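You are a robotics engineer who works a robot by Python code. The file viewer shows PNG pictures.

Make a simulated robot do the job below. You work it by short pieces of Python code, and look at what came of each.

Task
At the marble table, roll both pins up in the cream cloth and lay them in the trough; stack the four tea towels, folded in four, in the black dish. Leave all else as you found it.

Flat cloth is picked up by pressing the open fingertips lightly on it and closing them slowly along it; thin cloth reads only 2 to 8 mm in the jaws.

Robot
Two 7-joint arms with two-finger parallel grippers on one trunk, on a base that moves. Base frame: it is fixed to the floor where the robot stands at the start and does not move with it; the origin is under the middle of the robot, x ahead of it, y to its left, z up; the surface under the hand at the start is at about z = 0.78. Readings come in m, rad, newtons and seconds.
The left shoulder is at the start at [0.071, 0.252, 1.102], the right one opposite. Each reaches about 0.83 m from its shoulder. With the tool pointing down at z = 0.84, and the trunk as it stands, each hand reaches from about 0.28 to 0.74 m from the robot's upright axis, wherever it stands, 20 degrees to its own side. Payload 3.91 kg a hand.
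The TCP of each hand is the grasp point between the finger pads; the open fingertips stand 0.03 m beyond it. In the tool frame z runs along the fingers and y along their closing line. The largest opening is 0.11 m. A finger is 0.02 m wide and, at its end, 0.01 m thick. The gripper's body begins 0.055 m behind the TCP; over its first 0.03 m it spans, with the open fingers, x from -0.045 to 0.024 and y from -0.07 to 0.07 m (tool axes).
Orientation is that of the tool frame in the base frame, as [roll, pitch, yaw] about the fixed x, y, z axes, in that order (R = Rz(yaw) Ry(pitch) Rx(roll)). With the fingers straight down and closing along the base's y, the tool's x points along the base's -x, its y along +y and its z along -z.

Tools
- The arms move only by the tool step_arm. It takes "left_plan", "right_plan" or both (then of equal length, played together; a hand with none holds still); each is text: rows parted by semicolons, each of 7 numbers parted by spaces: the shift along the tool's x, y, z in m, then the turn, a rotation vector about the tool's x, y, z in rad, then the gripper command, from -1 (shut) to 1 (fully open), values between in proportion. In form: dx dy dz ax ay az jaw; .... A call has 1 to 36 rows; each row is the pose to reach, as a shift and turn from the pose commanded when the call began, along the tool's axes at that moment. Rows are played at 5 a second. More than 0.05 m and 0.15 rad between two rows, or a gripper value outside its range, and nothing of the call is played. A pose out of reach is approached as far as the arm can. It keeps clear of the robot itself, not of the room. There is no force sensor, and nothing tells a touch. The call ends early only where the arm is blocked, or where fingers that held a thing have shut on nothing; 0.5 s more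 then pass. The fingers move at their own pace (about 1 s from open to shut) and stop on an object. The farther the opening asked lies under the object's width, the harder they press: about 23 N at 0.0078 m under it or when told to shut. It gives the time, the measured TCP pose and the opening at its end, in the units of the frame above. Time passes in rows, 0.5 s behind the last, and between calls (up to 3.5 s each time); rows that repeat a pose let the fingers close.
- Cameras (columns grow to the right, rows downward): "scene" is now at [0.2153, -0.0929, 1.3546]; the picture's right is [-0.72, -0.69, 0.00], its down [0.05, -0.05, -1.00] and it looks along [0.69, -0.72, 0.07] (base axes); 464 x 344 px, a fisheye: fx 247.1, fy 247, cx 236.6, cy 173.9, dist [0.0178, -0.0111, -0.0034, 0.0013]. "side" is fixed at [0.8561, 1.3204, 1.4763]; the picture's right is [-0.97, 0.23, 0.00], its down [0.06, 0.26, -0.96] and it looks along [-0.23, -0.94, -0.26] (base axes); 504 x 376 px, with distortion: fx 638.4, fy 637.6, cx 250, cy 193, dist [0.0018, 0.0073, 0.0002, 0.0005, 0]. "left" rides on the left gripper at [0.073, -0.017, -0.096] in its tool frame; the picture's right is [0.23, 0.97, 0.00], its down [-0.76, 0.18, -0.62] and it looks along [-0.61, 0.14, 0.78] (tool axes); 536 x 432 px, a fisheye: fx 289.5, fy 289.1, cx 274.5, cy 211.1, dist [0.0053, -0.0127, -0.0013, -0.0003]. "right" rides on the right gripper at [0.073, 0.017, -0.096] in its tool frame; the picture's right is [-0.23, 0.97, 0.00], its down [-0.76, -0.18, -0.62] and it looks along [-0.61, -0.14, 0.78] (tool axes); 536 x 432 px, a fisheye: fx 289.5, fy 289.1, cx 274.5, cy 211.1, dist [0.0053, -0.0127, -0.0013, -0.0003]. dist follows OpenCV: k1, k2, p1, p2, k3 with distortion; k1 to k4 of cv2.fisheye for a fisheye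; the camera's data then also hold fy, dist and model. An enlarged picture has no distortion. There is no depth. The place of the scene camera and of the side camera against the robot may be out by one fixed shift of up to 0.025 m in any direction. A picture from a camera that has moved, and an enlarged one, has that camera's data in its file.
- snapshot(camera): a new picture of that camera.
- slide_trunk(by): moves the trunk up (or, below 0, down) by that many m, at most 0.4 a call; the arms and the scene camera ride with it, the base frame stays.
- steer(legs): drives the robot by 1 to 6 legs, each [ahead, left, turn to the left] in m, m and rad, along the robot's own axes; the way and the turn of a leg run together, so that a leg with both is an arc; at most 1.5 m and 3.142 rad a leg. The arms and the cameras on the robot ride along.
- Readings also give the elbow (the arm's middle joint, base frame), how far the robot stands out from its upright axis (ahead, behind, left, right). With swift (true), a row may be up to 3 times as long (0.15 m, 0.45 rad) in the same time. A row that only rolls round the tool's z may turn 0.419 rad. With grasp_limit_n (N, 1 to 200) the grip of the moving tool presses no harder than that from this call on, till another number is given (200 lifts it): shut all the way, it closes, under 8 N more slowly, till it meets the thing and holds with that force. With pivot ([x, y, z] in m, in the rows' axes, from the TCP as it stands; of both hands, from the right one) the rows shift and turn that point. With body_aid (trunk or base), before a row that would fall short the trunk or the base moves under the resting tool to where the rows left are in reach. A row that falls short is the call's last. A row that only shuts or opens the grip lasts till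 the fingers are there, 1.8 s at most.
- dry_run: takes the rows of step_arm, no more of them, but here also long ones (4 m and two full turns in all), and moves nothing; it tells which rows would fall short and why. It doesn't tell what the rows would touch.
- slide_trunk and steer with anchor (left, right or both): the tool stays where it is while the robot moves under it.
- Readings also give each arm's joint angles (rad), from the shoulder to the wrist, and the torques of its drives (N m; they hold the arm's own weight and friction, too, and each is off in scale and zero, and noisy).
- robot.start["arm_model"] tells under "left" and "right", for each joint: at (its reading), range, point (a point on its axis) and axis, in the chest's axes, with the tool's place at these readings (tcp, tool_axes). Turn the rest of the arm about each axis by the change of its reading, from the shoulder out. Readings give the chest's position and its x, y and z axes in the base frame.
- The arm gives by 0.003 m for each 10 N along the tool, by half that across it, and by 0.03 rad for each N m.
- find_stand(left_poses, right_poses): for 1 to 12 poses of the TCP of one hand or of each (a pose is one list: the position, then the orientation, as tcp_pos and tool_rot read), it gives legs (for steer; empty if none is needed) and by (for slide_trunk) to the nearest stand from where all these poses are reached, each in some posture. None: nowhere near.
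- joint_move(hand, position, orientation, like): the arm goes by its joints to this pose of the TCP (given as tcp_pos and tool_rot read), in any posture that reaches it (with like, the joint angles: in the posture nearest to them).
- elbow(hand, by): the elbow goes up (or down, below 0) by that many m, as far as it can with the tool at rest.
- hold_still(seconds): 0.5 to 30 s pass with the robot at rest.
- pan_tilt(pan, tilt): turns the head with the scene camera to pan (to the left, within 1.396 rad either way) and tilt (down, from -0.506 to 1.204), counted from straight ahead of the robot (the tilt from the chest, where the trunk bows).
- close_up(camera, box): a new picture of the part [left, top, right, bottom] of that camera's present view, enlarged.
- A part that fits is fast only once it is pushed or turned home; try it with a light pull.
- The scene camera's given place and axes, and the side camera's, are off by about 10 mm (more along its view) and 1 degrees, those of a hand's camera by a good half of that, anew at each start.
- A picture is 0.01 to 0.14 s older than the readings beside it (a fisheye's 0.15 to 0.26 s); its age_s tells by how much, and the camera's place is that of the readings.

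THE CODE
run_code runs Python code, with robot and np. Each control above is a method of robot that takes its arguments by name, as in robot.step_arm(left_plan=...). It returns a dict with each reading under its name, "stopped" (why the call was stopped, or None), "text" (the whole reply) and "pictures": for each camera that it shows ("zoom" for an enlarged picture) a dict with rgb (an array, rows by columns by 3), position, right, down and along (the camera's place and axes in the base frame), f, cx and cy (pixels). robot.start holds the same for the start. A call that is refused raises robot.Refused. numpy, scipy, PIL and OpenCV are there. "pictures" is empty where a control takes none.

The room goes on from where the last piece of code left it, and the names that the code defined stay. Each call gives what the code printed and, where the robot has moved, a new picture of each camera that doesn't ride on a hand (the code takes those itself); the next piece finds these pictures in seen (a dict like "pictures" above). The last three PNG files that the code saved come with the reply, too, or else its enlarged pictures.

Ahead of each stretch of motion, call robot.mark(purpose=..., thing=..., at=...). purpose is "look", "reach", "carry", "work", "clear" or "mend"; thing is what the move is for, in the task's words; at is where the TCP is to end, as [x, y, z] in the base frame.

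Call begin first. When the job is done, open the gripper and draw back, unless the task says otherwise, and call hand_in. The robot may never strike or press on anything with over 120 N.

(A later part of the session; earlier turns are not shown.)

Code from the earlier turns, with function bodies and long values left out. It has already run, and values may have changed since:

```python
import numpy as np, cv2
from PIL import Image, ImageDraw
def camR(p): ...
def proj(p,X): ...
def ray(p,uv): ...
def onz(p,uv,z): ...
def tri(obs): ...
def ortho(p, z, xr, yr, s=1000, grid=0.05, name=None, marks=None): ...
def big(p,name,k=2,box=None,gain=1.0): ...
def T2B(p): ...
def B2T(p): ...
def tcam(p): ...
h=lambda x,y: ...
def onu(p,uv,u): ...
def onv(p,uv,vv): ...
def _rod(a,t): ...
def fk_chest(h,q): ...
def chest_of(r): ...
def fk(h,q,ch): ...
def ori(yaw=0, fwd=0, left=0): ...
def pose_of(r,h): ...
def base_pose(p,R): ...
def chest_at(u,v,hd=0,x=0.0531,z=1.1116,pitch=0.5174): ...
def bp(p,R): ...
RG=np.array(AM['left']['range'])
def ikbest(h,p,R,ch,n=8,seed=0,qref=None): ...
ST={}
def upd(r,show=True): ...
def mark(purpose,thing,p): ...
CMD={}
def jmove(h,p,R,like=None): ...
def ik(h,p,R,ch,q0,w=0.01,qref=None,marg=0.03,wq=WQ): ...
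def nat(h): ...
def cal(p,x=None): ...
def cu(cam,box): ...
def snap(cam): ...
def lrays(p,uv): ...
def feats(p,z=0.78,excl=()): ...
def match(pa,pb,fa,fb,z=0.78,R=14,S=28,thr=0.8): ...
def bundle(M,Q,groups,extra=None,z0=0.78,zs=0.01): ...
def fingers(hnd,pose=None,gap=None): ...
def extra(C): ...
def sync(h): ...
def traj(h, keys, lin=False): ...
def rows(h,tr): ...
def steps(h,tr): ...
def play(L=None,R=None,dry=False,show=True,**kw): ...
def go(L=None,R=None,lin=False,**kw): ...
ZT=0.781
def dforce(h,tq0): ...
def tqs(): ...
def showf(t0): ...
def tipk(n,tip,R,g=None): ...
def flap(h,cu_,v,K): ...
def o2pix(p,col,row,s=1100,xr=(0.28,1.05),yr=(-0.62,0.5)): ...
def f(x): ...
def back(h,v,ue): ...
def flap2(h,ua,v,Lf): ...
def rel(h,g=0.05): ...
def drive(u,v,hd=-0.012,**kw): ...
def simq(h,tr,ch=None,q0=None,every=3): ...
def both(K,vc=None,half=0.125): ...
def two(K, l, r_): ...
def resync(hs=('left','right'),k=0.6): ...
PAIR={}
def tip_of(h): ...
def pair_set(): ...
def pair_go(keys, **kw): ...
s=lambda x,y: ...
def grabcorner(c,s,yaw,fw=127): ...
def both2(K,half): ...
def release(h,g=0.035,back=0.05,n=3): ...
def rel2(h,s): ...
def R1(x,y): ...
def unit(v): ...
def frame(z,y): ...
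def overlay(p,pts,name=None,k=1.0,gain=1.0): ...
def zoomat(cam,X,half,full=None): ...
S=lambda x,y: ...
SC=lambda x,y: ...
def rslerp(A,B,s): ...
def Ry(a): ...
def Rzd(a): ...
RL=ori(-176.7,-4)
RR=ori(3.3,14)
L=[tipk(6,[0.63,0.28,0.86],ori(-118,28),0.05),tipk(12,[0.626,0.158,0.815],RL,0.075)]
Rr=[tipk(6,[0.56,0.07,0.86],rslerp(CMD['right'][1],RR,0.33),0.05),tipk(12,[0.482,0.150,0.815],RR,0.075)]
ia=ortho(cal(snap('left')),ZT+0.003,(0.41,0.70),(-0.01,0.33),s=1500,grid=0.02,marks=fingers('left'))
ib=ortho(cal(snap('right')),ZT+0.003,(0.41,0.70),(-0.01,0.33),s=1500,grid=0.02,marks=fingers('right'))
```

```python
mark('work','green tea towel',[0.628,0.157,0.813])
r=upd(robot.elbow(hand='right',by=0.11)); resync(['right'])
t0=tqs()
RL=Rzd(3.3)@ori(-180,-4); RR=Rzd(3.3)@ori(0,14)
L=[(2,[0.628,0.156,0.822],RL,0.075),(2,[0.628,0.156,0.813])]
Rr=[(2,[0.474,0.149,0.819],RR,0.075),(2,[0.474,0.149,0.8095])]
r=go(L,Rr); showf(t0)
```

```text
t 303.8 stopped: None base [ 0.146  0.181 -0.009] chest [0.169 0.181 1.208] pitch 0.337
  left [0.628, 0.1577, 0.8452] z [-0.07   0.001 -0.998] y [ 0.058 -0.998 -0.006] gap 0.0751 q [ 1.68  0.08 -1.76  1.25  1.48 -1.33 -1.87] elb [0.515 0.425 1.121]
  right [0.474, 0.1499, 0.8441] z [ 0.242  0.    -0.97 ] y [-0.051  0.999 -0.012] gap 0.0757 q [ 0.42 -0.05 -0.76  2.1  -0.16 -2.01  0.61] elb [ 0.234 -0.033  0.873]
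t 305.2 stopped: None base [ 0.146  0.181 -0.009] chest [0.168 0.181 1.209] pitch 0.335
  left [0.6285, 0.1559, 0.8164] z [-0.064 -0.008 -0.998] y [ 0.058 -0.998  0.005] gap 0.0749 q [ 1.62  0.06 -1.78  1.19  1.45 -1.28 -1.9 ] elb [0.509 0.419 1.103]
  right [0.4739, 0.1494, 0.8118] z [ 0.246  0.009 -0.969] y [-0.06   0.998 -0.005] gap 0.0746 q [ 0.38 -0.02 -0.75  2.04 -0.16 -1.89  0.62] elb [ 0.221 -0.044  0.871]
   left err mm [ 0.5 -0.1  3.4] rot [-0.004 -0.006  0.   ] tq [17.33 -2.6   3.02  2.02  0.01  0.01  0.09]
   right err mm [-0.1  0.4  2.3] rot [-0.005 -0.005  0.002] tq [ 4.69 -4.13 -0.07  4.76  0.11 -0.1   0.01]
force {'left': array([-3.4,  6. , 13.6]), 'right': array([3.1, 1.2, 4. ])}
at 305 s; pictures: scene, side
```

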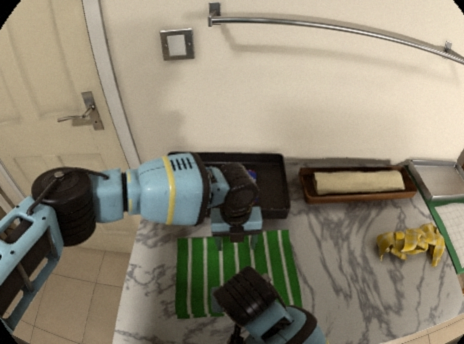

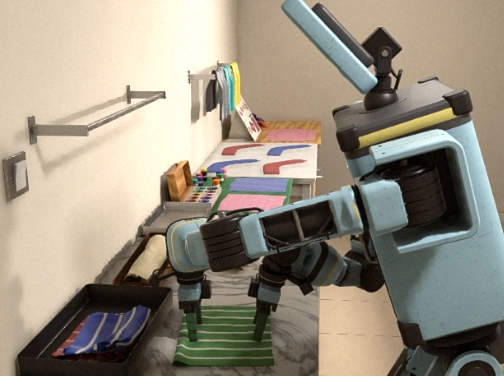

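```python
r=upd(robot.elbow(hand='right',by=0.10)); print([l for l in r['text'].split('\n') if 'elbow' in l and 'left_' not in l])
```

```text
t 306.9 stopped: None base [ 0.146  0.181 -0.009] chest [0.168 0.181 1.208] pitch 0.337
  left [0.6286, 0.1557, 0.8165] z [-0.064 -0.008 -0.998] y [ 0.058 -0.998  0.005] gap 0.0749 q [ 1.63  0.06 -1.78  1.19  1.45 -1.28 -1.9 ] elb [0.51  0.42  1.103]
  right [0.4747, 0.1502, 0.8129] z [ 0.248  0.012 -0.969] y [-0.06   0.998 -0.003] gap 0.0746 q [ 1.11  0.35 -1.48  2.04  0.56 -1.7   1.49] elb [ 0.411 -0.16   0.973]
['right_elbow: [0.3389, -0.2831, 0.973]']
at 307 s; pictures: scene, side
```

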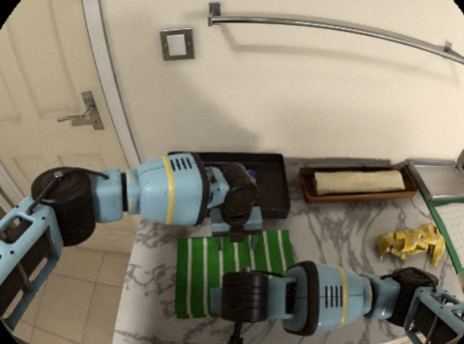

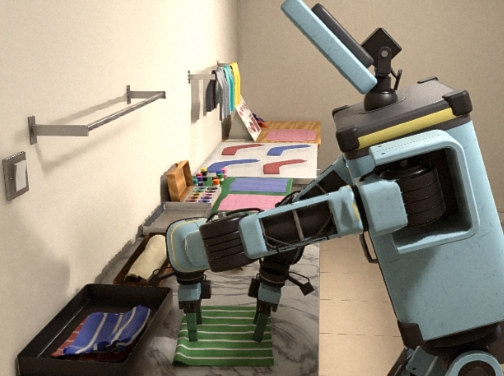

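```python
r=go([(6,None,None,0.048)],[(1,CMD['right'][0]+[0,0,-0.001],None,0.071),(5,None,None,0.048)],lin=True)
Image.fromarray(np.hstack([cu('left',[150,50,410,300])['rgb'],cu('right',[140,50,400,300])['rgb']])).resize((900,450)).save('c.png')
```

```text
t 308.8 stopped: None base [ 0.146  0.181 -0.009] chest [0.168 0.181 1.208] pitch 0.337
  left [0.6288, 0.1552, 0.8164] z [-0.061 -0.007 -0.998] y [ 0.056 -0.998  0.004] gap 0.0471 q [ 1.63  0.06 -1.78  1.19  1.44 -1.28 -1.9 ] elb [0.51  0.419 1.103]
  right [0.4747, 0.1497, 0.8129] z [ 0.245  0.01  -0.969] y [-0.056  0.998 -0.003] gap 0.0476 q [ 1.11  0.35 -1.48  2.04  0.56 -1.7   1.49] elb [ 0.411 -0.16   0.973]
   left err mm [ 0.8 -0.8  3.4] rot [-0.003 -0.009 -0.002] tq [17.35 -0.74  3.02  2.07  0.01 -0.16  0.04]
   right err mm [0.7 0.7 4.4] rot [-0.003 -0.004 -0.001] tq [ 8.73 -0.96  3.7   2.91  0.26  0.23  0.02]
at 309 s; pictures: scene, side, c.png
```

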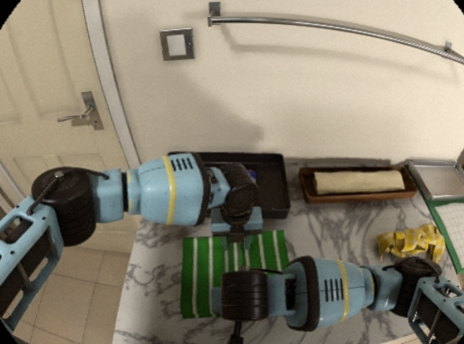

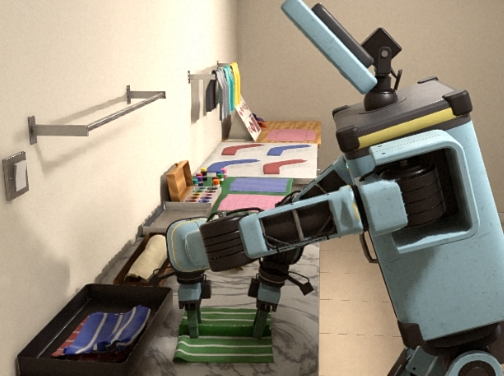

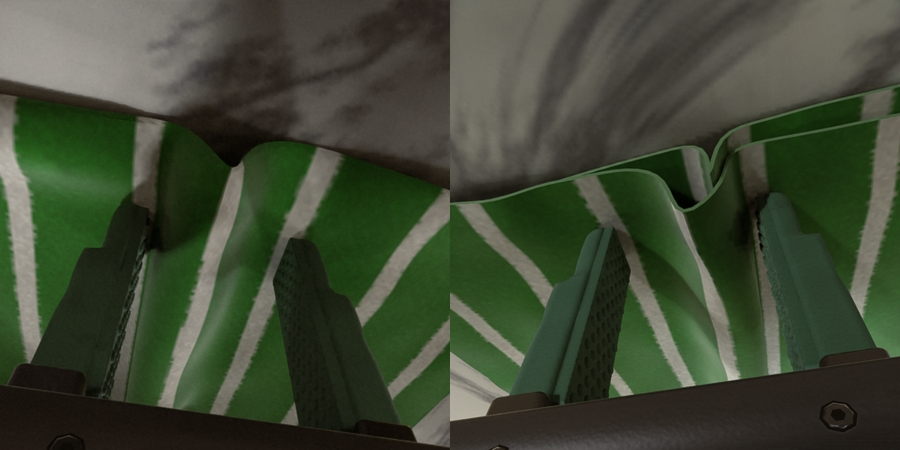

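```python
L=[(6,CMD['left'][0]+[0,0,0.0015],None,0.015),(1,None,None,0.0),(1,)]
Rr=[(6,CMD['right'][0]+[0,0,0.0025],None,0.015),(1,None,None,0.0),(1,)]
r=go(L,Rr,lin=True,show=False); print(r['stopped'],ST['leftgap'],ST['rightgap'])
Image.fromarray(np.hstack([cu('left',[170,60,390,280])['rgb'],cu('right',[160,60,380,280])['rgb']])).resize((800,400)).save('c.png')
pair_set(); c=PAIR['c']; print(c, tip_of('left')-tip_of('right'))
Y=84.7
K=[(6,c+[0,0.005,0.11],5,0),(6,c+[0.03,0.025,0.195],44,3),(7,[0.68,0.20,1.0],Y,20),(5,[0.84,0.205,0.995],Y,38),(3,[0.922,0.205,0.955],Y,46)]
pair_go(K,dry=True)
if min(ST['leftgap'],ST['rightgap'])>0.003:
    mark('carry','green tea towel',[0.90,0.205,0.975])
    r=pair_go(K)
    a=cu('side',[25,260,145,376]); big(a,'a.png',1.4)
```

```text
None 0.0068 0.0057
[0.554 0.153 0.783] [0.145 0.006 0.003]
27 rows {'left': (np.float64(0.034), 0.141), 'right': (np.float64(0.034), 0.141)}
every row is in reach
t 322.6 stopped: None base [ 0.146  0.181 -0.009] chest [0.168 0.181 1.209] pitch 0.335
  left [0.9013, 0.28, 0.9805] z [ 0.716 -0.068 -0.695] y [ 0.694 -0.034  0.719] gap 0.0039 q [ 1.81  0.22 -1.7   0.93  0.95 -0.81 -0.6 ] elb [0.521 0.473 1.166]
  right [0.8993, 0.1277, 0.9731] z [ 0.705  0.239 -0.668] y [-0.693  0.03  -0.721] gap 0.0034 q [ 1.67  0.13 -1.41  0.83  0.92 -0.73 -0.78] elb [ 0.51  -0.088  1.128]
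   left err mm [-0.7  0.6  1.2] rot [ 0.    -0.     0.002] tq [25.63 -1.05  4.67  0.21 -0.21  0.16  0.06]
   right err mm [-0.1  2.3  1.5] rot [-0.005 -0.002  0.001] tq [21.41 -0.05  6.27  1.89 -0.35  0.65  0.02]
at 323 s; pictures: scene, side, c.png, a.png
```

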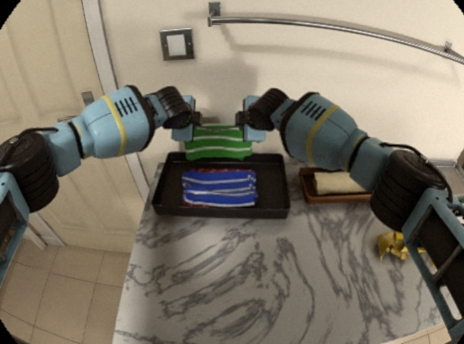

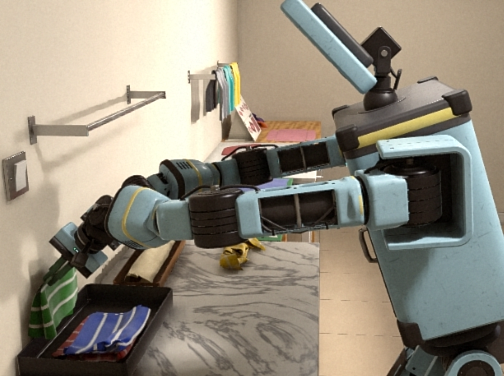

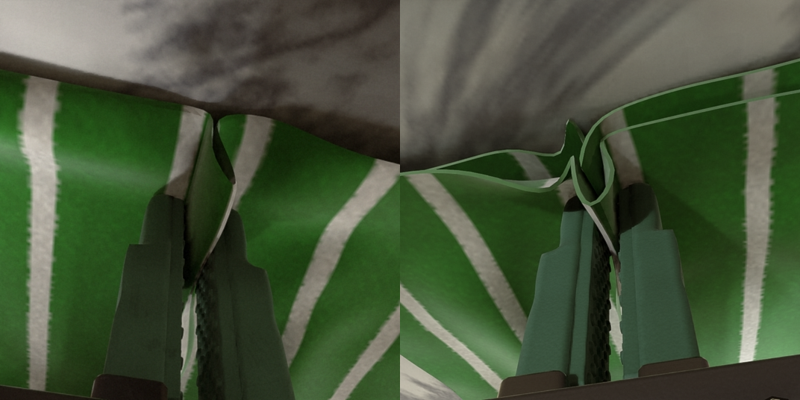

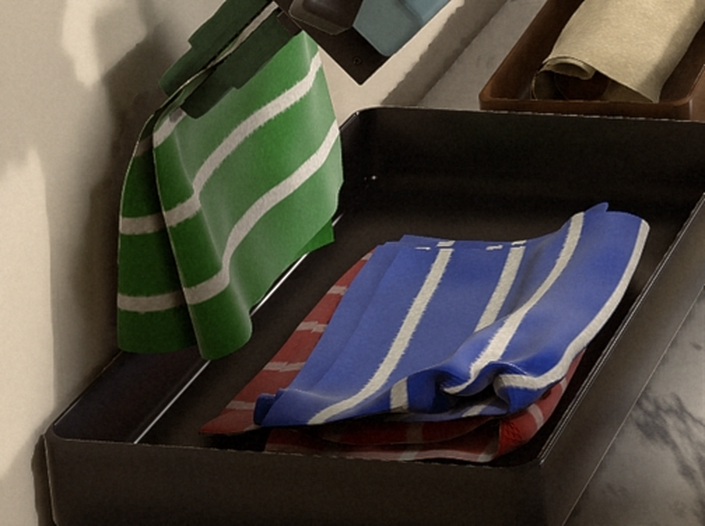

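```python
K=[(2,[0.918,0.205,0.925],Y,45),(2,[0.905,0.205,0.903],Y,44),(3,[0.868,0.205,0.892],Y,42),(3,[0.832,0.205,0.872],Y,41)]
r=pair_go(K,show=False); print(r['stopped'])
a=cu('side',[25,270,155,376]); big(a,'a.png',1.4)
Image.fromarray(np.hstack([cu('left',[170,30,400,260])['rgb'],cu('right',[150,30,380,260])['rgb']])).resize((800,400)).save('c.png')
```

```text
None
at 328 s; pictures: scene, side, a.png, c.png
```

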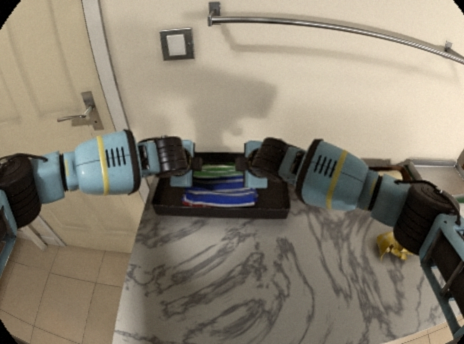

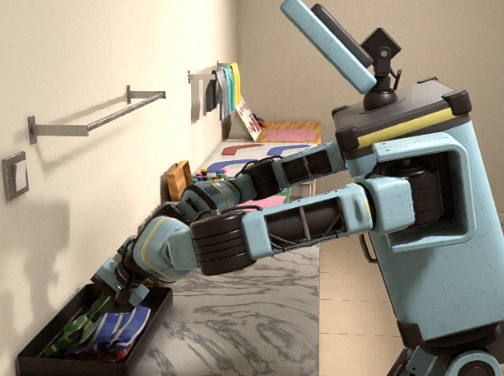

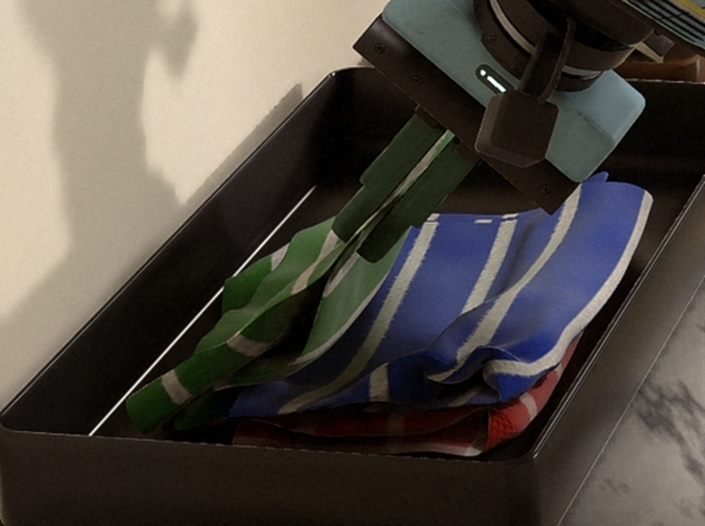

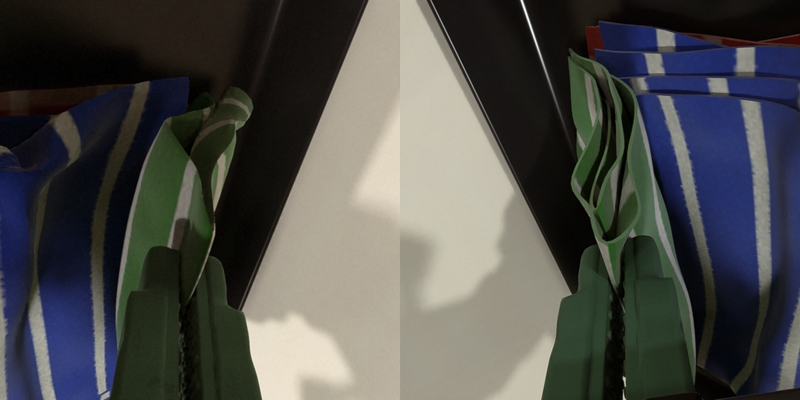

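```python
K=[(3,[0.806,0.207,0.856],Y,42),(2,[0.797,0.208,0.846],Y,44)]
r=pair_go(K,show=False); print(r['stopped'])
mark('clear','green tea towel',[0.70,0.33,0.96])
r=go(rel2('left',1),rel2('right',-1),show=False); resync()
big(cu('side',[25,280,165,376]),'a.png',1.5)
ortho(cal(cu('scene',[140,130,310,240])),ZT+0.035,(0.68,0.98),(0.0,0.42),s=1600,name='b.png')
```

```text
None
at 331 s; pictures: scene, side, a.png, b.png
```

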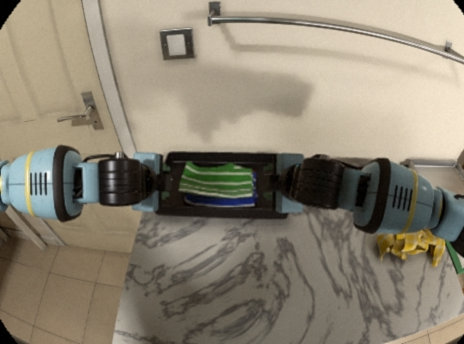

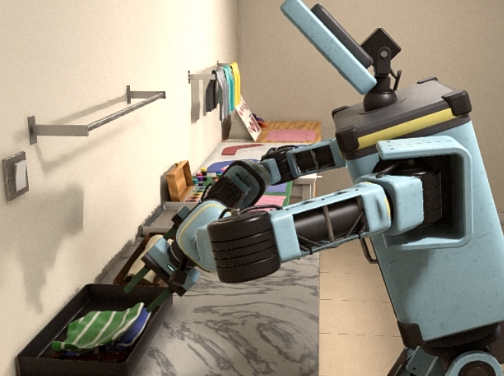

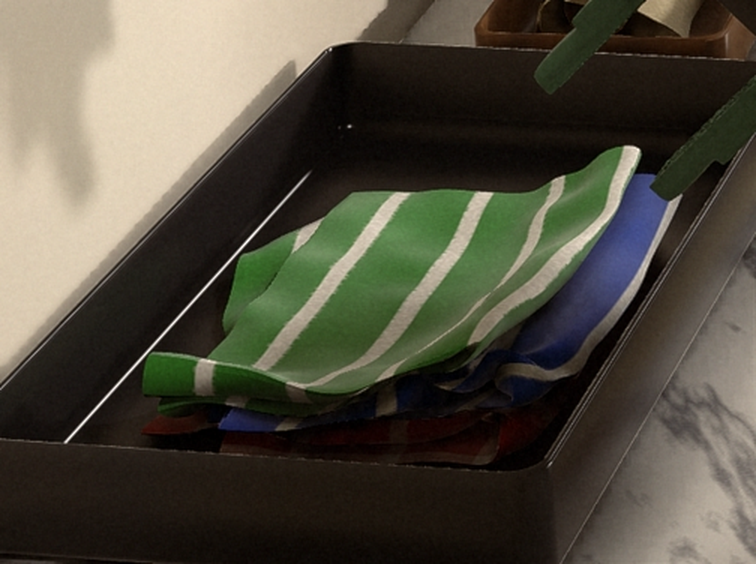

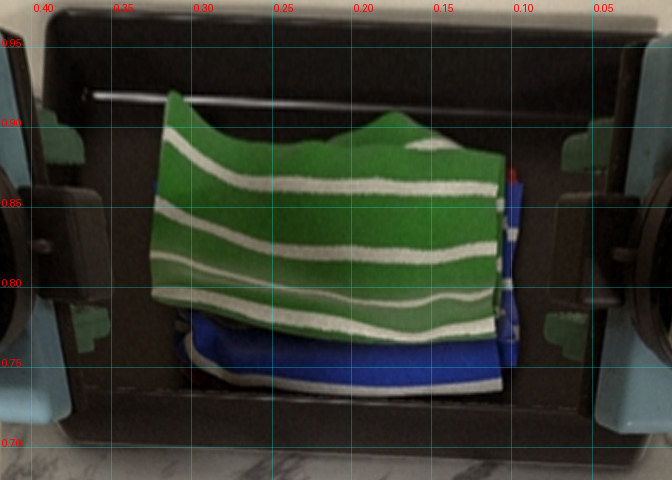

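```python
Image.fromarray(np.hstack([cu('left',[170,60,390,290])['rgb'],cu('right',[160,60,380,290])['rgb']])).resize((1400,700),Image.LANCZOS).save('c.png')
big(cu('scene',[195,150,265,200]),'b.png',1.6)
```

```text
at 331 s; pictures: c.png, b.png
```

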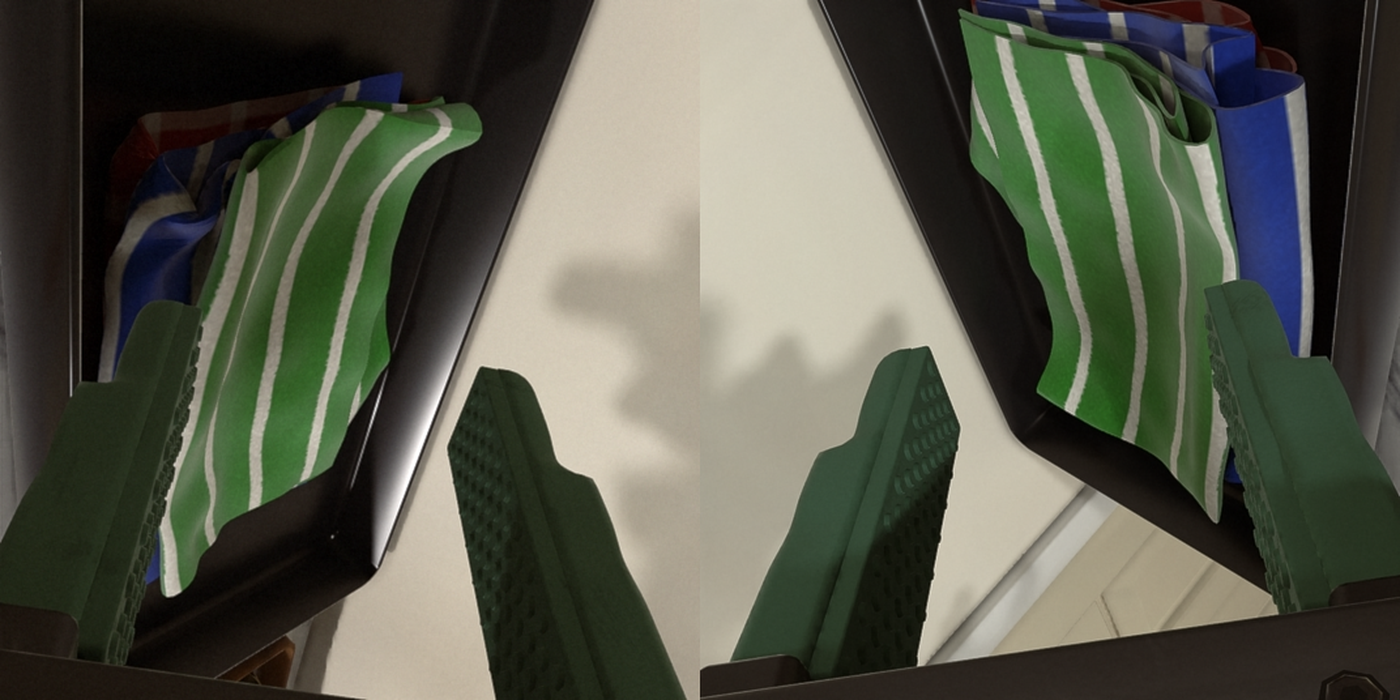

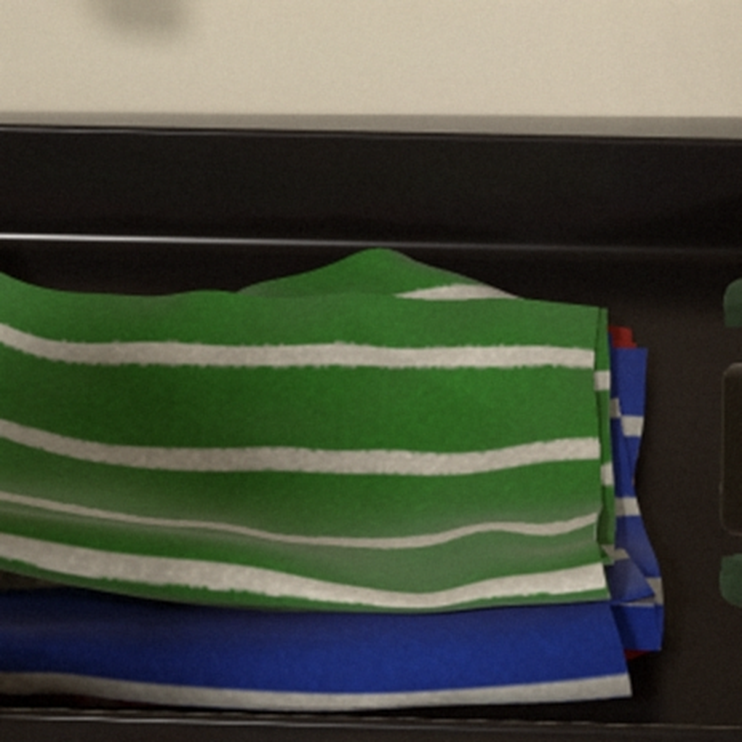

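```python
sd=cal(cu('side',[25,280,165,376])); sc=cal(cu('scene',[195,150,265,200])); lc=cal(cu('left',[170,60,390,290])); rc=cal(cu('right',[160,60,380,290]))
k=536/700
print('R end',tri([(sd,np.array((638,150))/1.5),(sc,np.array((605,590))/1.6),(rc,np.array((512,145))*k),(lc,np.array((172,596))*k)]))
print('L end',tri([(sd,np.array((470,346))/1.5),(lc,np.array((245,170))*k),(rc,np.array((518,520))*k)]))
print('blue loop R',tri([(sd,np.array((677,192))/1.5),(sc,np.array((630,685))/1.6),(rc,np.array((592,92))*k)]))
print('stripe R',tri([(sd,np.array((558,179))/1.5),(sc,np.array((596,519))/1.6),(rc,np.array((447,118))*k)]))
print('peak',tri([(sd,np.array((242,254))/1.5),(sc,np.array((378,249))/1.6),(rc,np.array((272,162))*k)]))
print(tip_of('left'),tip_of('right'))
big(cu('side',[95,290,160,355]),'a.png',1.6)
```

```text
R end (array([0.763, 0.112, 0.831]), [0.0032, 0.0029, 0.0041, 0.0071])
L end (array([0.778, 0.316, 0.84 ]), [0.0042, 0.0032, 0.0041])
blue loop R (array([0.749, 0.106, 0.805]), [0.0016, 0.0007, 0.0013])
stripe R (array([0.8  , 0.115, 0.814]), [0.003, 0.0031, 0.0038])
peak (array([0.929, 0.173, 0.799]), [0.0019, 0.0009, 0.0013])
[0.716 0.325 0.942] [0.715 0.081 0.934]
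at 331 s; pictures: a.png
```

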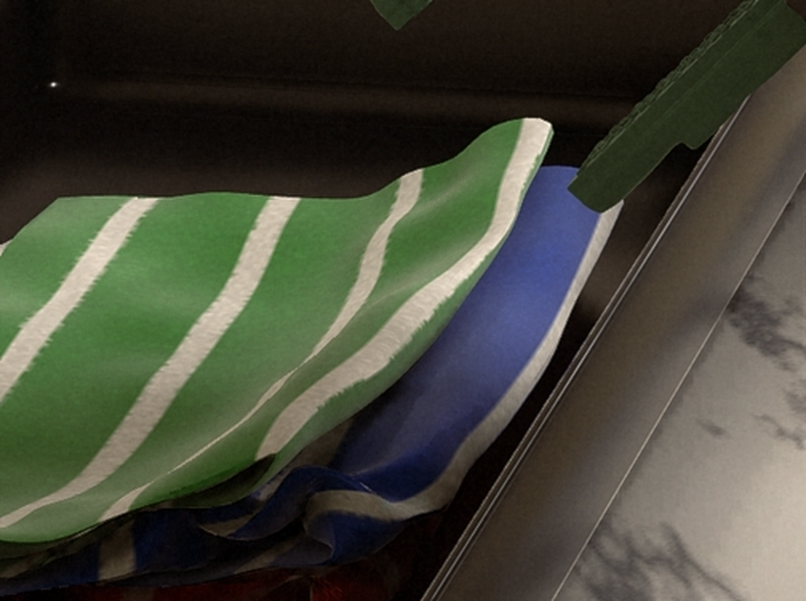

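```python
import inspect
a=cu('side',[25,280,165,376]); b=cu('scene',[140,130,310,240])
pl=snap('left'); pr=snap('right')
Image.fromarray(a['rgb']).save('a.png'); Image.fromarray(b['rgb']).save('b.png')
Image.fromarray(np.hstack([pl['rgb'],pr['rgb']])).resize((2144,864),Image.LANCZOS).save('c.png')
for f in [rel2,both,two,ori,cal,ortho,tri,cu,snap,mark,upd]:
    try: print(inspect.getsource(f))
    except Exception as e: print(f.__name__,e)
```

```text
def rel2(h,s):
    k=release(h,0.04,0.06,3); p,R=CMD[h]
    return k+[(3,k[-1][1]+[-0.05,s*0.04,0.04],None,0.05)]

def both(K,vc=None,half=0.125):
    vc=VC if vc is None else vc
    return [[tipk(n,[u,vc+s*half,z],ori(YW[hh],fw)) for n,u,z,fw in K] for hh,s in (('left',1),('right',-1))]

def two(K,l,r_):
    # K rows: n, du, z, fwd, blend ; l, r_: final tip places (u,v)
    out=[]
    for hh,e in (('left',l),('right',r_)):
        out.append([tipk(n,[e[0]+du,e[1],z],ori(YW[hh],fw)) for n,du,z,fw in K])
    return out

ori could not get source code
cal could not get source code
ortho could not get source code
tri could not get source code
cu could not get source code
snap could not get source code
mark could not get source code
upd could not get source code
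at 331 s; pictures: a.png, b.png
```

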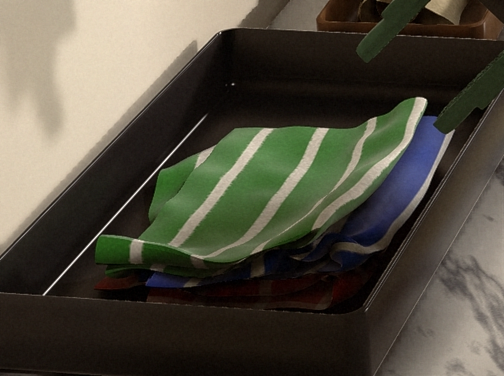

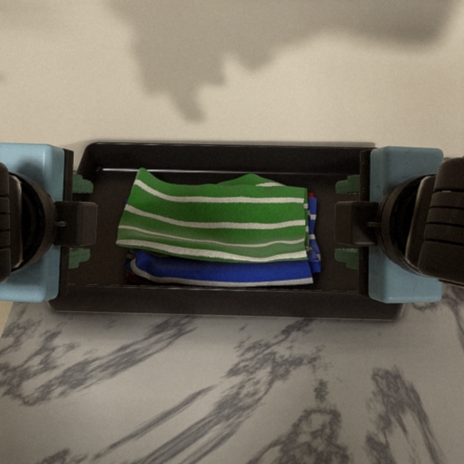

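View /workdir/runs/start0/c.png

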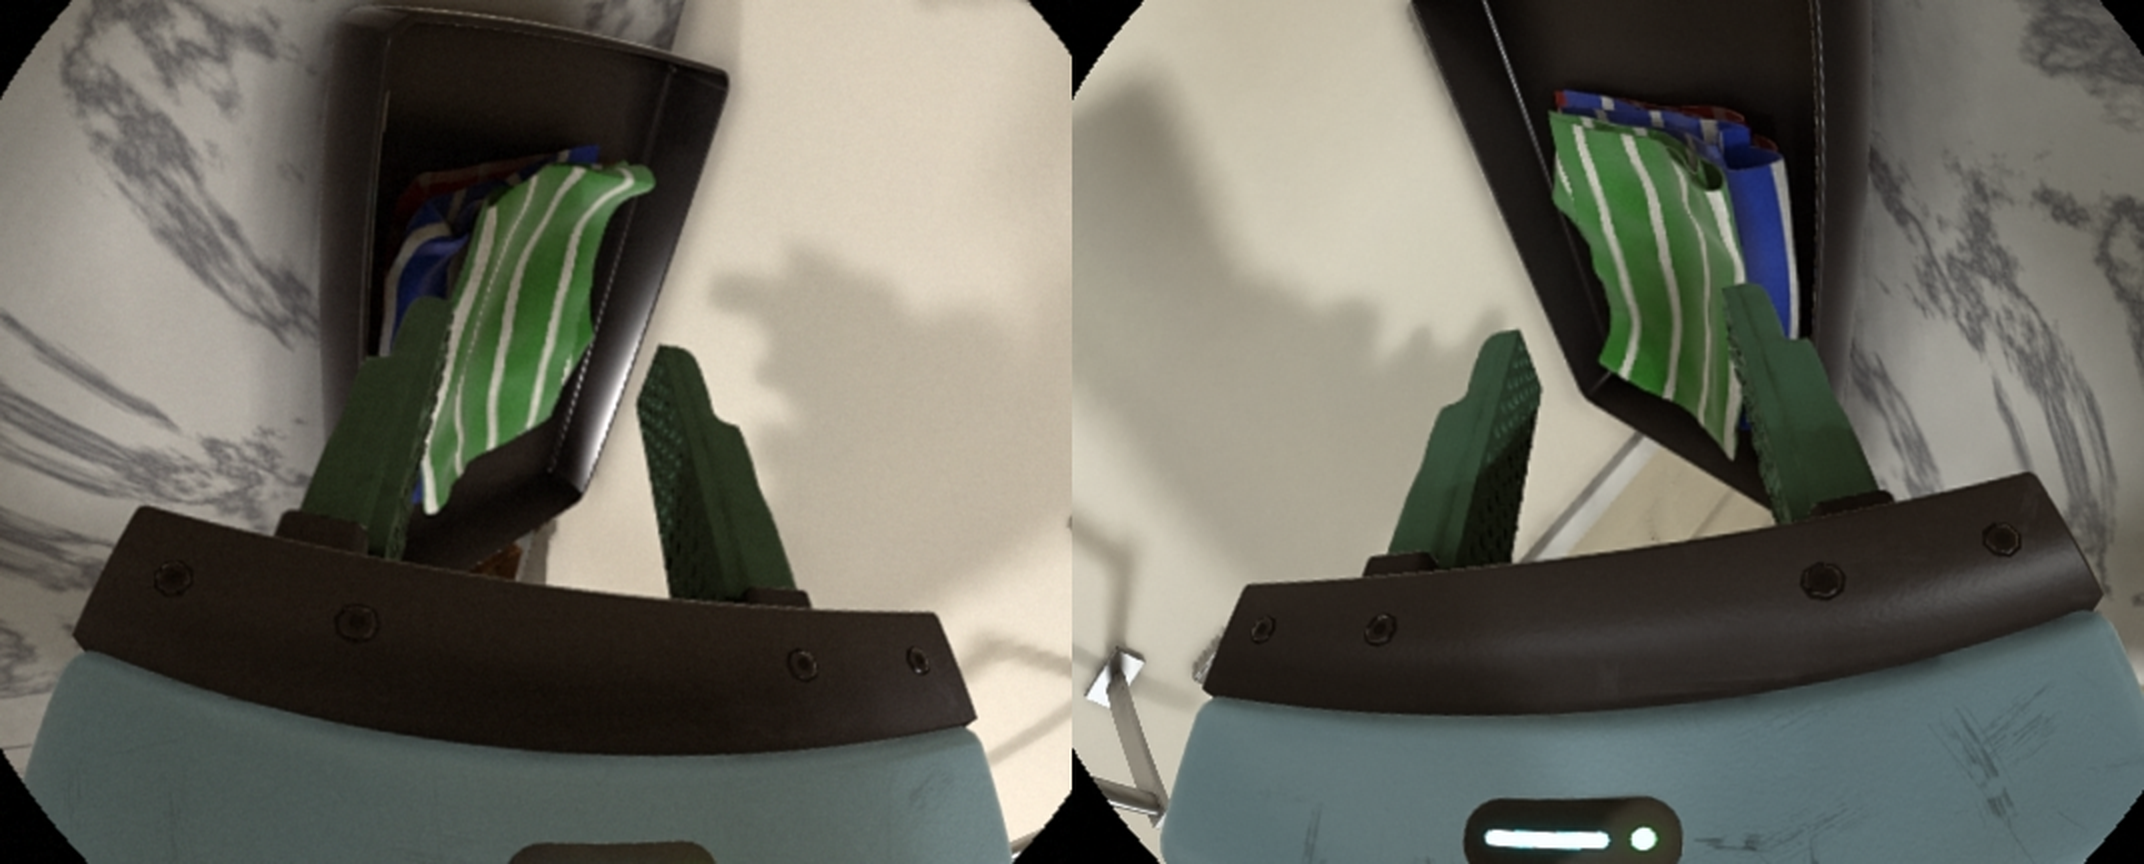

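View /workdir/runs/start0/h.py

```text
     1	
     2	import numpy as np, cv2
     3	from PIL import Image, ImageDraw
     4	from scipy.spatial.transform import Rotation as Rot, Slerp
     5	def camR(p):
     6	    return np.array([p['right'],p['down'],p['along']],float)
     7	def proj(p,X):
     8	    X=np.asarray(X,float); sh=X.shape[:-1]
     9	    Xc=(X.reshape(-1,3)-np.array(p['position']))@camR(p).T
    10	    f=p['f']; fy=p.get('fy',f); d=p.get('dist',None); m=p.get('model',None)
    11	    if m=='fisheye':
    12	        r=np.hypot(Xc[:,0],Xc[:,1])+1e-12; th=np.arctan2(r,Xc[:,2])
    13	        td=th*(1+d[0]*th**2+d[1]*th**4+d[2]*th**6+d[3]*th**8)
    14	        td=np.where(th>1.5,10,td)
    15	        x=td*Xc[:,0]/r; y=td*Xc[:,1]/r
    16	    else:
    17	        z=np.where(Xc[:,2]>1e-3,Xc[:,2],1e-3)
    18	        x=Xc[:,0]/z; y=Xc[:,1]/z
    19	        if d is not None and m=='radial':
    20	            r2=x*x+y*y; k=1+d[0]*r2+d[1]*r2*r2+d[4]*r2**3
    21	            x,y=x*k+2*d[2]*x*y+d[3]*(r2+2*x*x), y*k+d[2]*(r2+2*y*y)+2*d[3]*x*y
    22	    return np.stack([f*x+p['cx'],fy*y+p['cy']],-1).reshape(sh+(2,))
    23	def ray(p,uv):
    24	    f=p['f']; fy=p.get('fy',f); d=p.get('dist',None); m=p.get('model',None)
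    25	    x=(uv[0]-p['cx'])/f; y=(uv[1]-p['cy'])/fy
    26	    if m=='fisheye':
    27	        td=np.hypot(x,y)+1e-12; th=td
    28	        for i in range(30): th=td/(1+d[0]*th**2+d[1]*th**4+d[2]*th**6+d[3]*th**8)
    29	        v=np.array([np.sin(th)*x/td,np.sin(th)*y/td,np.cos(th)])
    30	    else:
    31	        if d is not None and m=='radial':
    32	            q=cv2.undistortPoints(np.array([[[x,y]]],float),np.eye(3),np.array(d,float))[0,0]; x,y=q
    33	        v=np.array([x,y,1.0])
    34	    v=camR(p).T@v
    35	    return v/np.linalg.norm(v)
    36	def onz(p,uv,z):
    37	    v=ray(p,uv); o=np.array(p['position']); return o+v*(z-o[2])/v[2]
    38	def tri(obs):
    39	    A=np.zeros((3,3)); b=np.zeros(3); L=[]
    40	    for p,uv in obs:
    41	        v=ray(p,uv); o=np.array(p['position']); M=np.eye(3)-np.outer(v,v); A+=M; b+=M@o; L.append((M,o))
    42	    X=np.linalg.solve(A,b)
    43	    return X,[round(float(np.linalg.norm(M@(X-o))),4) for M,o in L]
    44	def ortho(p,z,xr,yr,s=1000,grid=0.05,name=None,marks=None):
    45	    # up=+x, left=+y
    46	    xs=np.arange(xr[1],xr[0],-1/s); ys=np.arange(yr[1],yr[0],-1/s)
    47	    X,Y=np.meshgrid(xs,ys,indexing='ij')
    48	    uv=proj(p,np.stack([X,Y,np.full_like(X,z)],-1)).astype(np.float32)
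    49	    im=cv2.remap(np.ascontiguousarray(p['rgb']),uv[...,0],uv[...,1],cv2.INTER_CUBIC)
    50	    I=Image.fromarray(im)
    51	    if grid:
    52	        D=ImageDraw.Draw(I,'RGBA')
    53	        for x in np.arange(np.ceil(xr[0]/grid)*grid,xr[1],grid):
    54	            r=(xr[1]-x)*s; D.line([(0,r),(I.width,r)],fill=(0,255,255,70)); D.text((2,r-11),'%.2f'%x,fill=(255,0,0,255))
    55	        for y in np.arange(np.ceil(yr[0]/grid)*grid,yr[1],grid):
    56	            c=(yr[1]-y)*s; D.line([(c,0),(c,I.height)],fill=(0,255,255,70)); D.text((c+2,2),'%.2f'%y,fill=(255,0,0,255))
    57	    if marks is not None:
    58	        D=ImageDraw.Draw(I,'RGBA')
    59	        for m in marks:
    60	            r=(xr[1]-m[0])*s; c=(yr[1]-m[1])*s; D.ellipse([c-3,r-3,c+3,r+3],outline=(255,0,255,255))
    61	    if name: I.save(name)
    62	    return I
    63	def big(p,name,k=2,box=None,gain=1.0):
    64	    I=Image.fromarray(np.clip(p['rgb']*gain,0,255).astype(np.uint8))
    65	    if box: I=I.crop(box)
    66	    I=I.resize((int(I.width*k),int(I.height*k)),Image.LANCZOS); I.save(name); return I
    67	
    68	A0=np.radians(-18.6)
    69	RT=Rot.from_euler('z',A0).as_matrix()   # table axes in base
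    70	def T2B(p): return RT@np.asarray(p,float)
    71	def B2T(p): return RT.T@np.asarray(p,float)
    72	def tcam(p):
    73	    q=dict(p)
    74	    for k in ['position','right','down','along']: q[k]=B2T(p[k])
    75	    return q
    76	def cu(cam,box):
    77	    r=robot.close_up(camera=cam,box=[int(b) for b in box]); return tcam(r['pictures']['zoom'])
    78	def snap(cam):
    79	    r=robot.snapshot(camera=cam); return tcam(r['pictures'][cam])
    80	
    81	from scipy.optimize import least_squares
    82	AM=robot.start['arm_model']
    83	def _rod(a,t):
    84	    K=np.array([[0,-a[2],a[1]],[a[2],0,-a[0]],[-a[1],a[0],0]]); return np.eye(3)+np.sin(t)*K+(1-np.cos(t))*K@K
    85	_AX={h:[np.array(a)/np.linalg.norm(a) for a in AM[h]['axis']] for h in AM}
    86	_PT={h:np.array(AM[h]['point']) for h in AM}
    87	def fk_chest(h,q):
    88	    m=AM[h]; R=np.eye(3); t=np.zeros(3); pts=[]; axs=[]
    89	    for i in range(7):
    90	        pts.append(R@_PT[h][i]+t); axs.append(R@_AX[h][i])
    91	        Ri=_rod(_AX[h][i],q[i]-m['at'][i]); ti=_PT[h][i]-Ri@_PT[h][i]
    92	        t=R@ti+t; R=R@Ri
    93	    return R@np.array(m['tcp'])+t, R@np.array(m['tool_axes']).T, np.array(pts), np.array(axs)
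    94	def chest_of(r):
    95	    return B2T(r['chest position']), RT.T@np.array(r['chest axes']).T
    96	def fk(h,q,ch):
    97	    p,R,pts,axs=fk_chest(h,q); return ch[0]+ch[1]@p, ch[1]@R, ch[0]+pts@ch[1].T, axs@ch[1].T
    98	def ik(h,p,R,ch,q0,w=0.01,qref=None,marg=0.03):
    99	    rg=np.array(AM[h]['range']); lo=rg[:,0]+marg; hi=rg[:,1]-marg
   100	    qref=np.array(q0 if qref is None else qref)
   101	    def f(q):
   102	        pp,RR,_,_=fk(h,q,ch)
   103	        return np.r_[(pp-p)*10,Rot.from_matrix(RR@R.T).as_rotvec()*2,w*(q-qref)]
   104	    def J(q):
   105	        pp,RR,pts,axs=fk(h,q,ch)
   106	        return np.vstack([np.cross(axs,pp-pts).T*10,axs.T*2,w*np.eye(7)])
   107	    s=least_squares(f,np.clip(q0,lo+1e-4,hi-1e-4),jac=J,bounds=(lo,hi),max_nfev=80)
   108	    e=f(s.x); return s.x,np.linalg.norm(e[:3])/10,np.linalg.norm(e[3:6])/2
   109	RD=np.diag([-1.,1.,-1.])
   110	def ori(yaw=0,fwd=0,left=0):
   111	    # table frame: tool down, turned by yaw (deg); then fingertips leaned forward (+u) and to the left (+v)
   112	    return Rot.from_euler('x',left,degrees=True).as_matrix()@Rot.from_euler('y',-fwd,degrees=True).as_matrix()@Rot.from_euler('z',yaw,degrees=True).as_matrix()@RD
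   113	def pose_of(r,h):
   114	    return B2T(r[h+'_tcp_pos']), RT.T@Rot.from_euler('xyz',r[h+'_tool_rot']).as_matrix()
   115	def base_pose(p,R):
   116	    return [float(x) for x in T2B(p)], [float(x) for x in Rot.from_matrix(RT@R).as_euler('xyz')]
   117	def chest_at(u,v,hd=0,x=0.0531,z=1.1116,pitch=0.5174):
   118	    Rz=Rot.from_euler('z',hd).as_matrix()
   119	    return np.array([u,v,0])+Rz@np.array([x,0,z]), Rz@Rot.from_euler('y',pitch).as_matrix()
   120	
   121	RG=np.array(AM['left']['range'])
   122	def nat(h):
   123	    return np.array([0.6,0.7,-0.3,1.6,0,-1.0,0]) if h=='left' else np.array([0.6,0.7,0.3,1.6,0,-1.0,0])
   124	def ikbest(h,p,R,ch,n=8,seed=0,qref=None):
   125	    rs=np.random.RandomState(seed); out=[]
   126	    qr=nat(h) if qref is None else np.array(qref)
   127	    for i in range(n):
   128	        q0=qr+(rs.randn(7)*np.array([.5,.4,.6,.3,.8,.5,1.5]) if i else 0)
   129	        q,ep,er=ik(h,np.array(p,float),R,ch,q0,w=0.02,qref=qr)
   130	        out.append((ep*200+er*30+0.1*np.linalg.norm(q-qr),q,ep,er))
[371 lines total]
```

View /workdir/runs/start0/h.py

```text
   130	        out.append((ep*200+er*30+0.1*np.linalg.norm(q-qr),q,ep,er))
   131	    out.sort(key=lambda a:a[0]); return out[0][1:]
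   132	
   133	ST={}
   134	def upd(r,show=True):
   135	    ST['r']=r
   136	    if 'chest position' in r: ST['ch']=chest_of(r)
   137	    for h in ['left','right']:
   138	        if h+'_tcp_pos' in r:
   139	            ST[h]=pose_of(r,h); ST[h+'q']=np.array(r[h+'_joint angles']); ST[h+'gap']=r[h+'_finger_gap']; ST[h+'tq']=np.array(r[h+'_joint torques'])
   140	    if 'robot x, y, heading' in r:
   141	        x,y,hd=r['robot x, y, heading']; b=B2T([x,y,0]); ST['base']=np.array([b[0],b[1],hd-A0])
   142	    if show:
   143	        print('t',r.get('time_s'),'stopped:',r.get('stopped'),'base',ST['base'],'chest',ST['ch'][0],'pitch %.3f'%np.arcsin(-ST['ch'][1][2,0]))
   144	        for h in ['left','right']:
   145	            print(' ',h,np.round(ST[h][0],4).tolist(),'z',ST[h][1][:,2],'y',ST[h][1][:,1],'gap',ST[h+'gap'],'q',np.round(ST[h+'q'],2),'elb',B2T(r[h+'_elbow']))
   146	    return r
   147	def drive(u,v,hd=0.0,**kw):
   148	    b=ST['base']; th=hd-b[2]; c,s=np.cos(b[2]),np.sin(b[2])
   149	    d=np.array([[c,s],[-s,c]])@np.array([u-b[0],v-b[1]])
   150	    if abs(th)>1e-4:
   151	        V=np.array([[np.sin(th),-(1-np.cos(th))],[1-np.cos(th),np.sin(th)]])/th; d=np.linalg.solve(V,d)
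   152	    return upd(robot.steer(legs=[[float(d[0]),float(d[1]),float(th)]],**kw))
   153	def mark(purpose,thing,p):
   154	    robot.mark(purpose=purpose,thing=thing,at=[round(float(x),3) for x in T2B(p)])
   155	
   156	def nat(h):
   157	    return np.array([0.7,1.0,-1.0,1.6,1.0,-1.3,0.0])
   158	CMD={}
   159	def jmove(h,p,R,like=None):
   160	    a,b=base_pose(p,R); kw={}
   161	    if like is not None: kw['like']=[float(x) for x in like]
   162	    r=upd(robot.joint_move(hand=h,position=a,orientation=b,**kw))
   163	    CMD[h]=ST[h]
   164	    return r
   165	
   166	WQ=np.array([0.5,0.5,0.5,0.2,0.4,3.0,0.3])
   167	def ik(h,p,R,ch,q0,w=0.01,qref=None,marg=0.03,wq=WQ):
   168	    lo=RG[:,0]+marg; hi=RG[:,1]-marg
   169	    qref=np.array(q0 if qref is None else qref); W=w*np.asarray(wq)
   170	    def f(q):
   171	        pp,RR,_,_=fk(h,q,ch)
   172	        return np.r_[(pp-p)*10,Rot.from_matrix(RR@R.T).as_rotvec()*2,W*(q-qref)]
   173	    def J(q):
   174	        pp,RR,pts,axs=fk(h,q,ch)
   175	        return np.vstack([np.cross(axs,pp-pts).T*10,axs.T*2,np.diag(W)])
   176	    s=least_squares(f,np.clip(q0,lo+1e-4,hi-1e-4),jac=J,bounds=(lo,hi),max_nfev=80)
   177	    e=f(s.x); return s.x,np.linalg.norm(e[:3])/10,np.linalg.norm(e[3:6])/2
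   178	def nat(h):
   179	    return np.array([1.2,0.8,-1.0,1.6,1.0,-1.65,0.0])
   180	
   181	CAL={c:np.zeros(6) for c in ['left','right','scene','side']}
   182	def cal(p,x=None):
   183	    x=CAL[p['cam']] if x is None else x
   184	    q=dict(p); R=camR(p).T
   185	    q['position']=np.array(p['position'])+R@x[3:6]
   186	    R2=R@Rot.from_rotvec(x[:3]).as_matrix()
   187	    q['right'],q['down'],q['along']=R2[:,0],R2[:,1],R2[:,2]
   188	    return q
   189	def cu(cam,box):
   190	    r=robot.close_up(camera=cam,box=[int(b) for b in box]); p=tcam(r['pictures']['zoom']); p['cam']=cam; return p
   191	def snap(cam):
   192	    r=robot.snapshot(camera=cam); p=tcam(r['pictures'][cam]); p['cam']=cam; return p
   193	def lrays(p,uv):
   194	    Rm=camR(p); return np.array([Rm@ray(p,a) for a in uv])
   195	_sift=cv2.SIFT_create(contrastThreshold=0.02)
   196	def feats(p,z=0.78,excl=()):
   197	    xr=(0.33,0.96); yr=(-0.50,0.445); s=1000
   198	    im=np.array(ortho(cal(p),z,xr,yr,s=s,grid=None))
   199	    hsv=cv2.cvtColor(im,cv2.COLOR_RGB2HSV)
   200	    m=((hsv[...,1]<60)&(hsv[...,2]>45)).astype(np.uint8)
   201	    m=cv2.morphologyEx(m,cv2.MORPH_CLOSE,np.ones((5,5),np.uint8))
   202	    m=cv2.erode(m,np.ones((17,17),np.uint8))
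   203	    g=cv2.GaussianBlur(cv2.cvtColor(im,cv2.COLOR_RGB2GRAY),(0,0),1.2).astype(np.float32)
   204	    g=g/(cv2.GaussianBlur(g,(0,0),12)+5)
   205	    return g,m
   206	def match(pa,pb,fa,fb,z=0.78,R=14,S=28,thr=0.8):
   207	    ga,ma=fa; gb,mb=fb; out=[]
   208	    for r in range(R+S,ga.shape[0]-R-S,16):
   209	        for c in range(R+S,ga.shape[1]-R-S,16):
   210	            if ma[r-8:r+9,c-8:c+9].min()==0: continue
   211	            t=ga[r-R:r+R+1,c-R:c+R+1]
   212	            gx,gy=np.gradient(t); ev=np.linalg.eigvalsh([[np.mean(gx*gx),np.mean(gx*gy)],[np.mean(gx*gy),np.mean(gy*gy)]])
   213	            if ev[0]<6e-5: continue
   214	            res=cv2.matchTemplate(gb[r-R-S:r+R+S+1,c-R-S:c+R+S+1],t,cv2.TM_CCOEFF_NORMED)
   215	            _,mx,_,(j,i)=cv2.minMaxLoc(res)
[371 lines total]
```

```python
zl=cu('left',[180,60,340,260]); zr=cu('right',[225,35,385,235]); zs=cu('side',[80,295,160,365])
Image.fromarray(np.clip(zl['rgb']*1.4,0,255).astype(np.uint8)).resize((900,900*zl['rgb'].shape[0]//zl['rgb'].shape[1]),Image.LANCZOS).save('a.png')
Image.fromarray(np.clip(zr['rgb']*1.4,0,255).astype(np.uint8)).resize((900,900*zr['rgb'].shape[0]//zr['rgb'].shape[1]),Image.LANCZOS).save('b.png')
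big(zs,'c.png',2,gain=1.4)
print(zl['rgb'].shape,zr['rgb'].shape,zs['rgb'].shape)
for hh in ['left','right']: print(hh,tip_of(hh),CMD[hh][1][:,2],CMD[hh][1][:,1],ST[hh+'q'])
print(RG)
```

```text
(536, 536, 3) (536, 536, 3) (376, 504, 3)
left [0.716 0.325 0.942] [ 0.693 -0.069 -0.717] [ 0.717 -0.037  0.696] [ 1.813  0.707 -1.773  2.     0.599 -1.185 -0.063]
right [0.715 0.081 0.934] [ 0.679  0.243 -0.692] [-0.719  0.032 -0.694] [ 1.515  0.663 -1.445  1.95   0.552 -1.112 -0.222]
[[-1.152  2.967]
 [-0.401  2.566]
 [-2.566  2.566]
 [ 0.035  2.513]
 [-2.862  2.862]
 [-2.007  2.007]
 [-3.002  3.002]]
at 331 s; pictures: a.png, b.png, c.png
```

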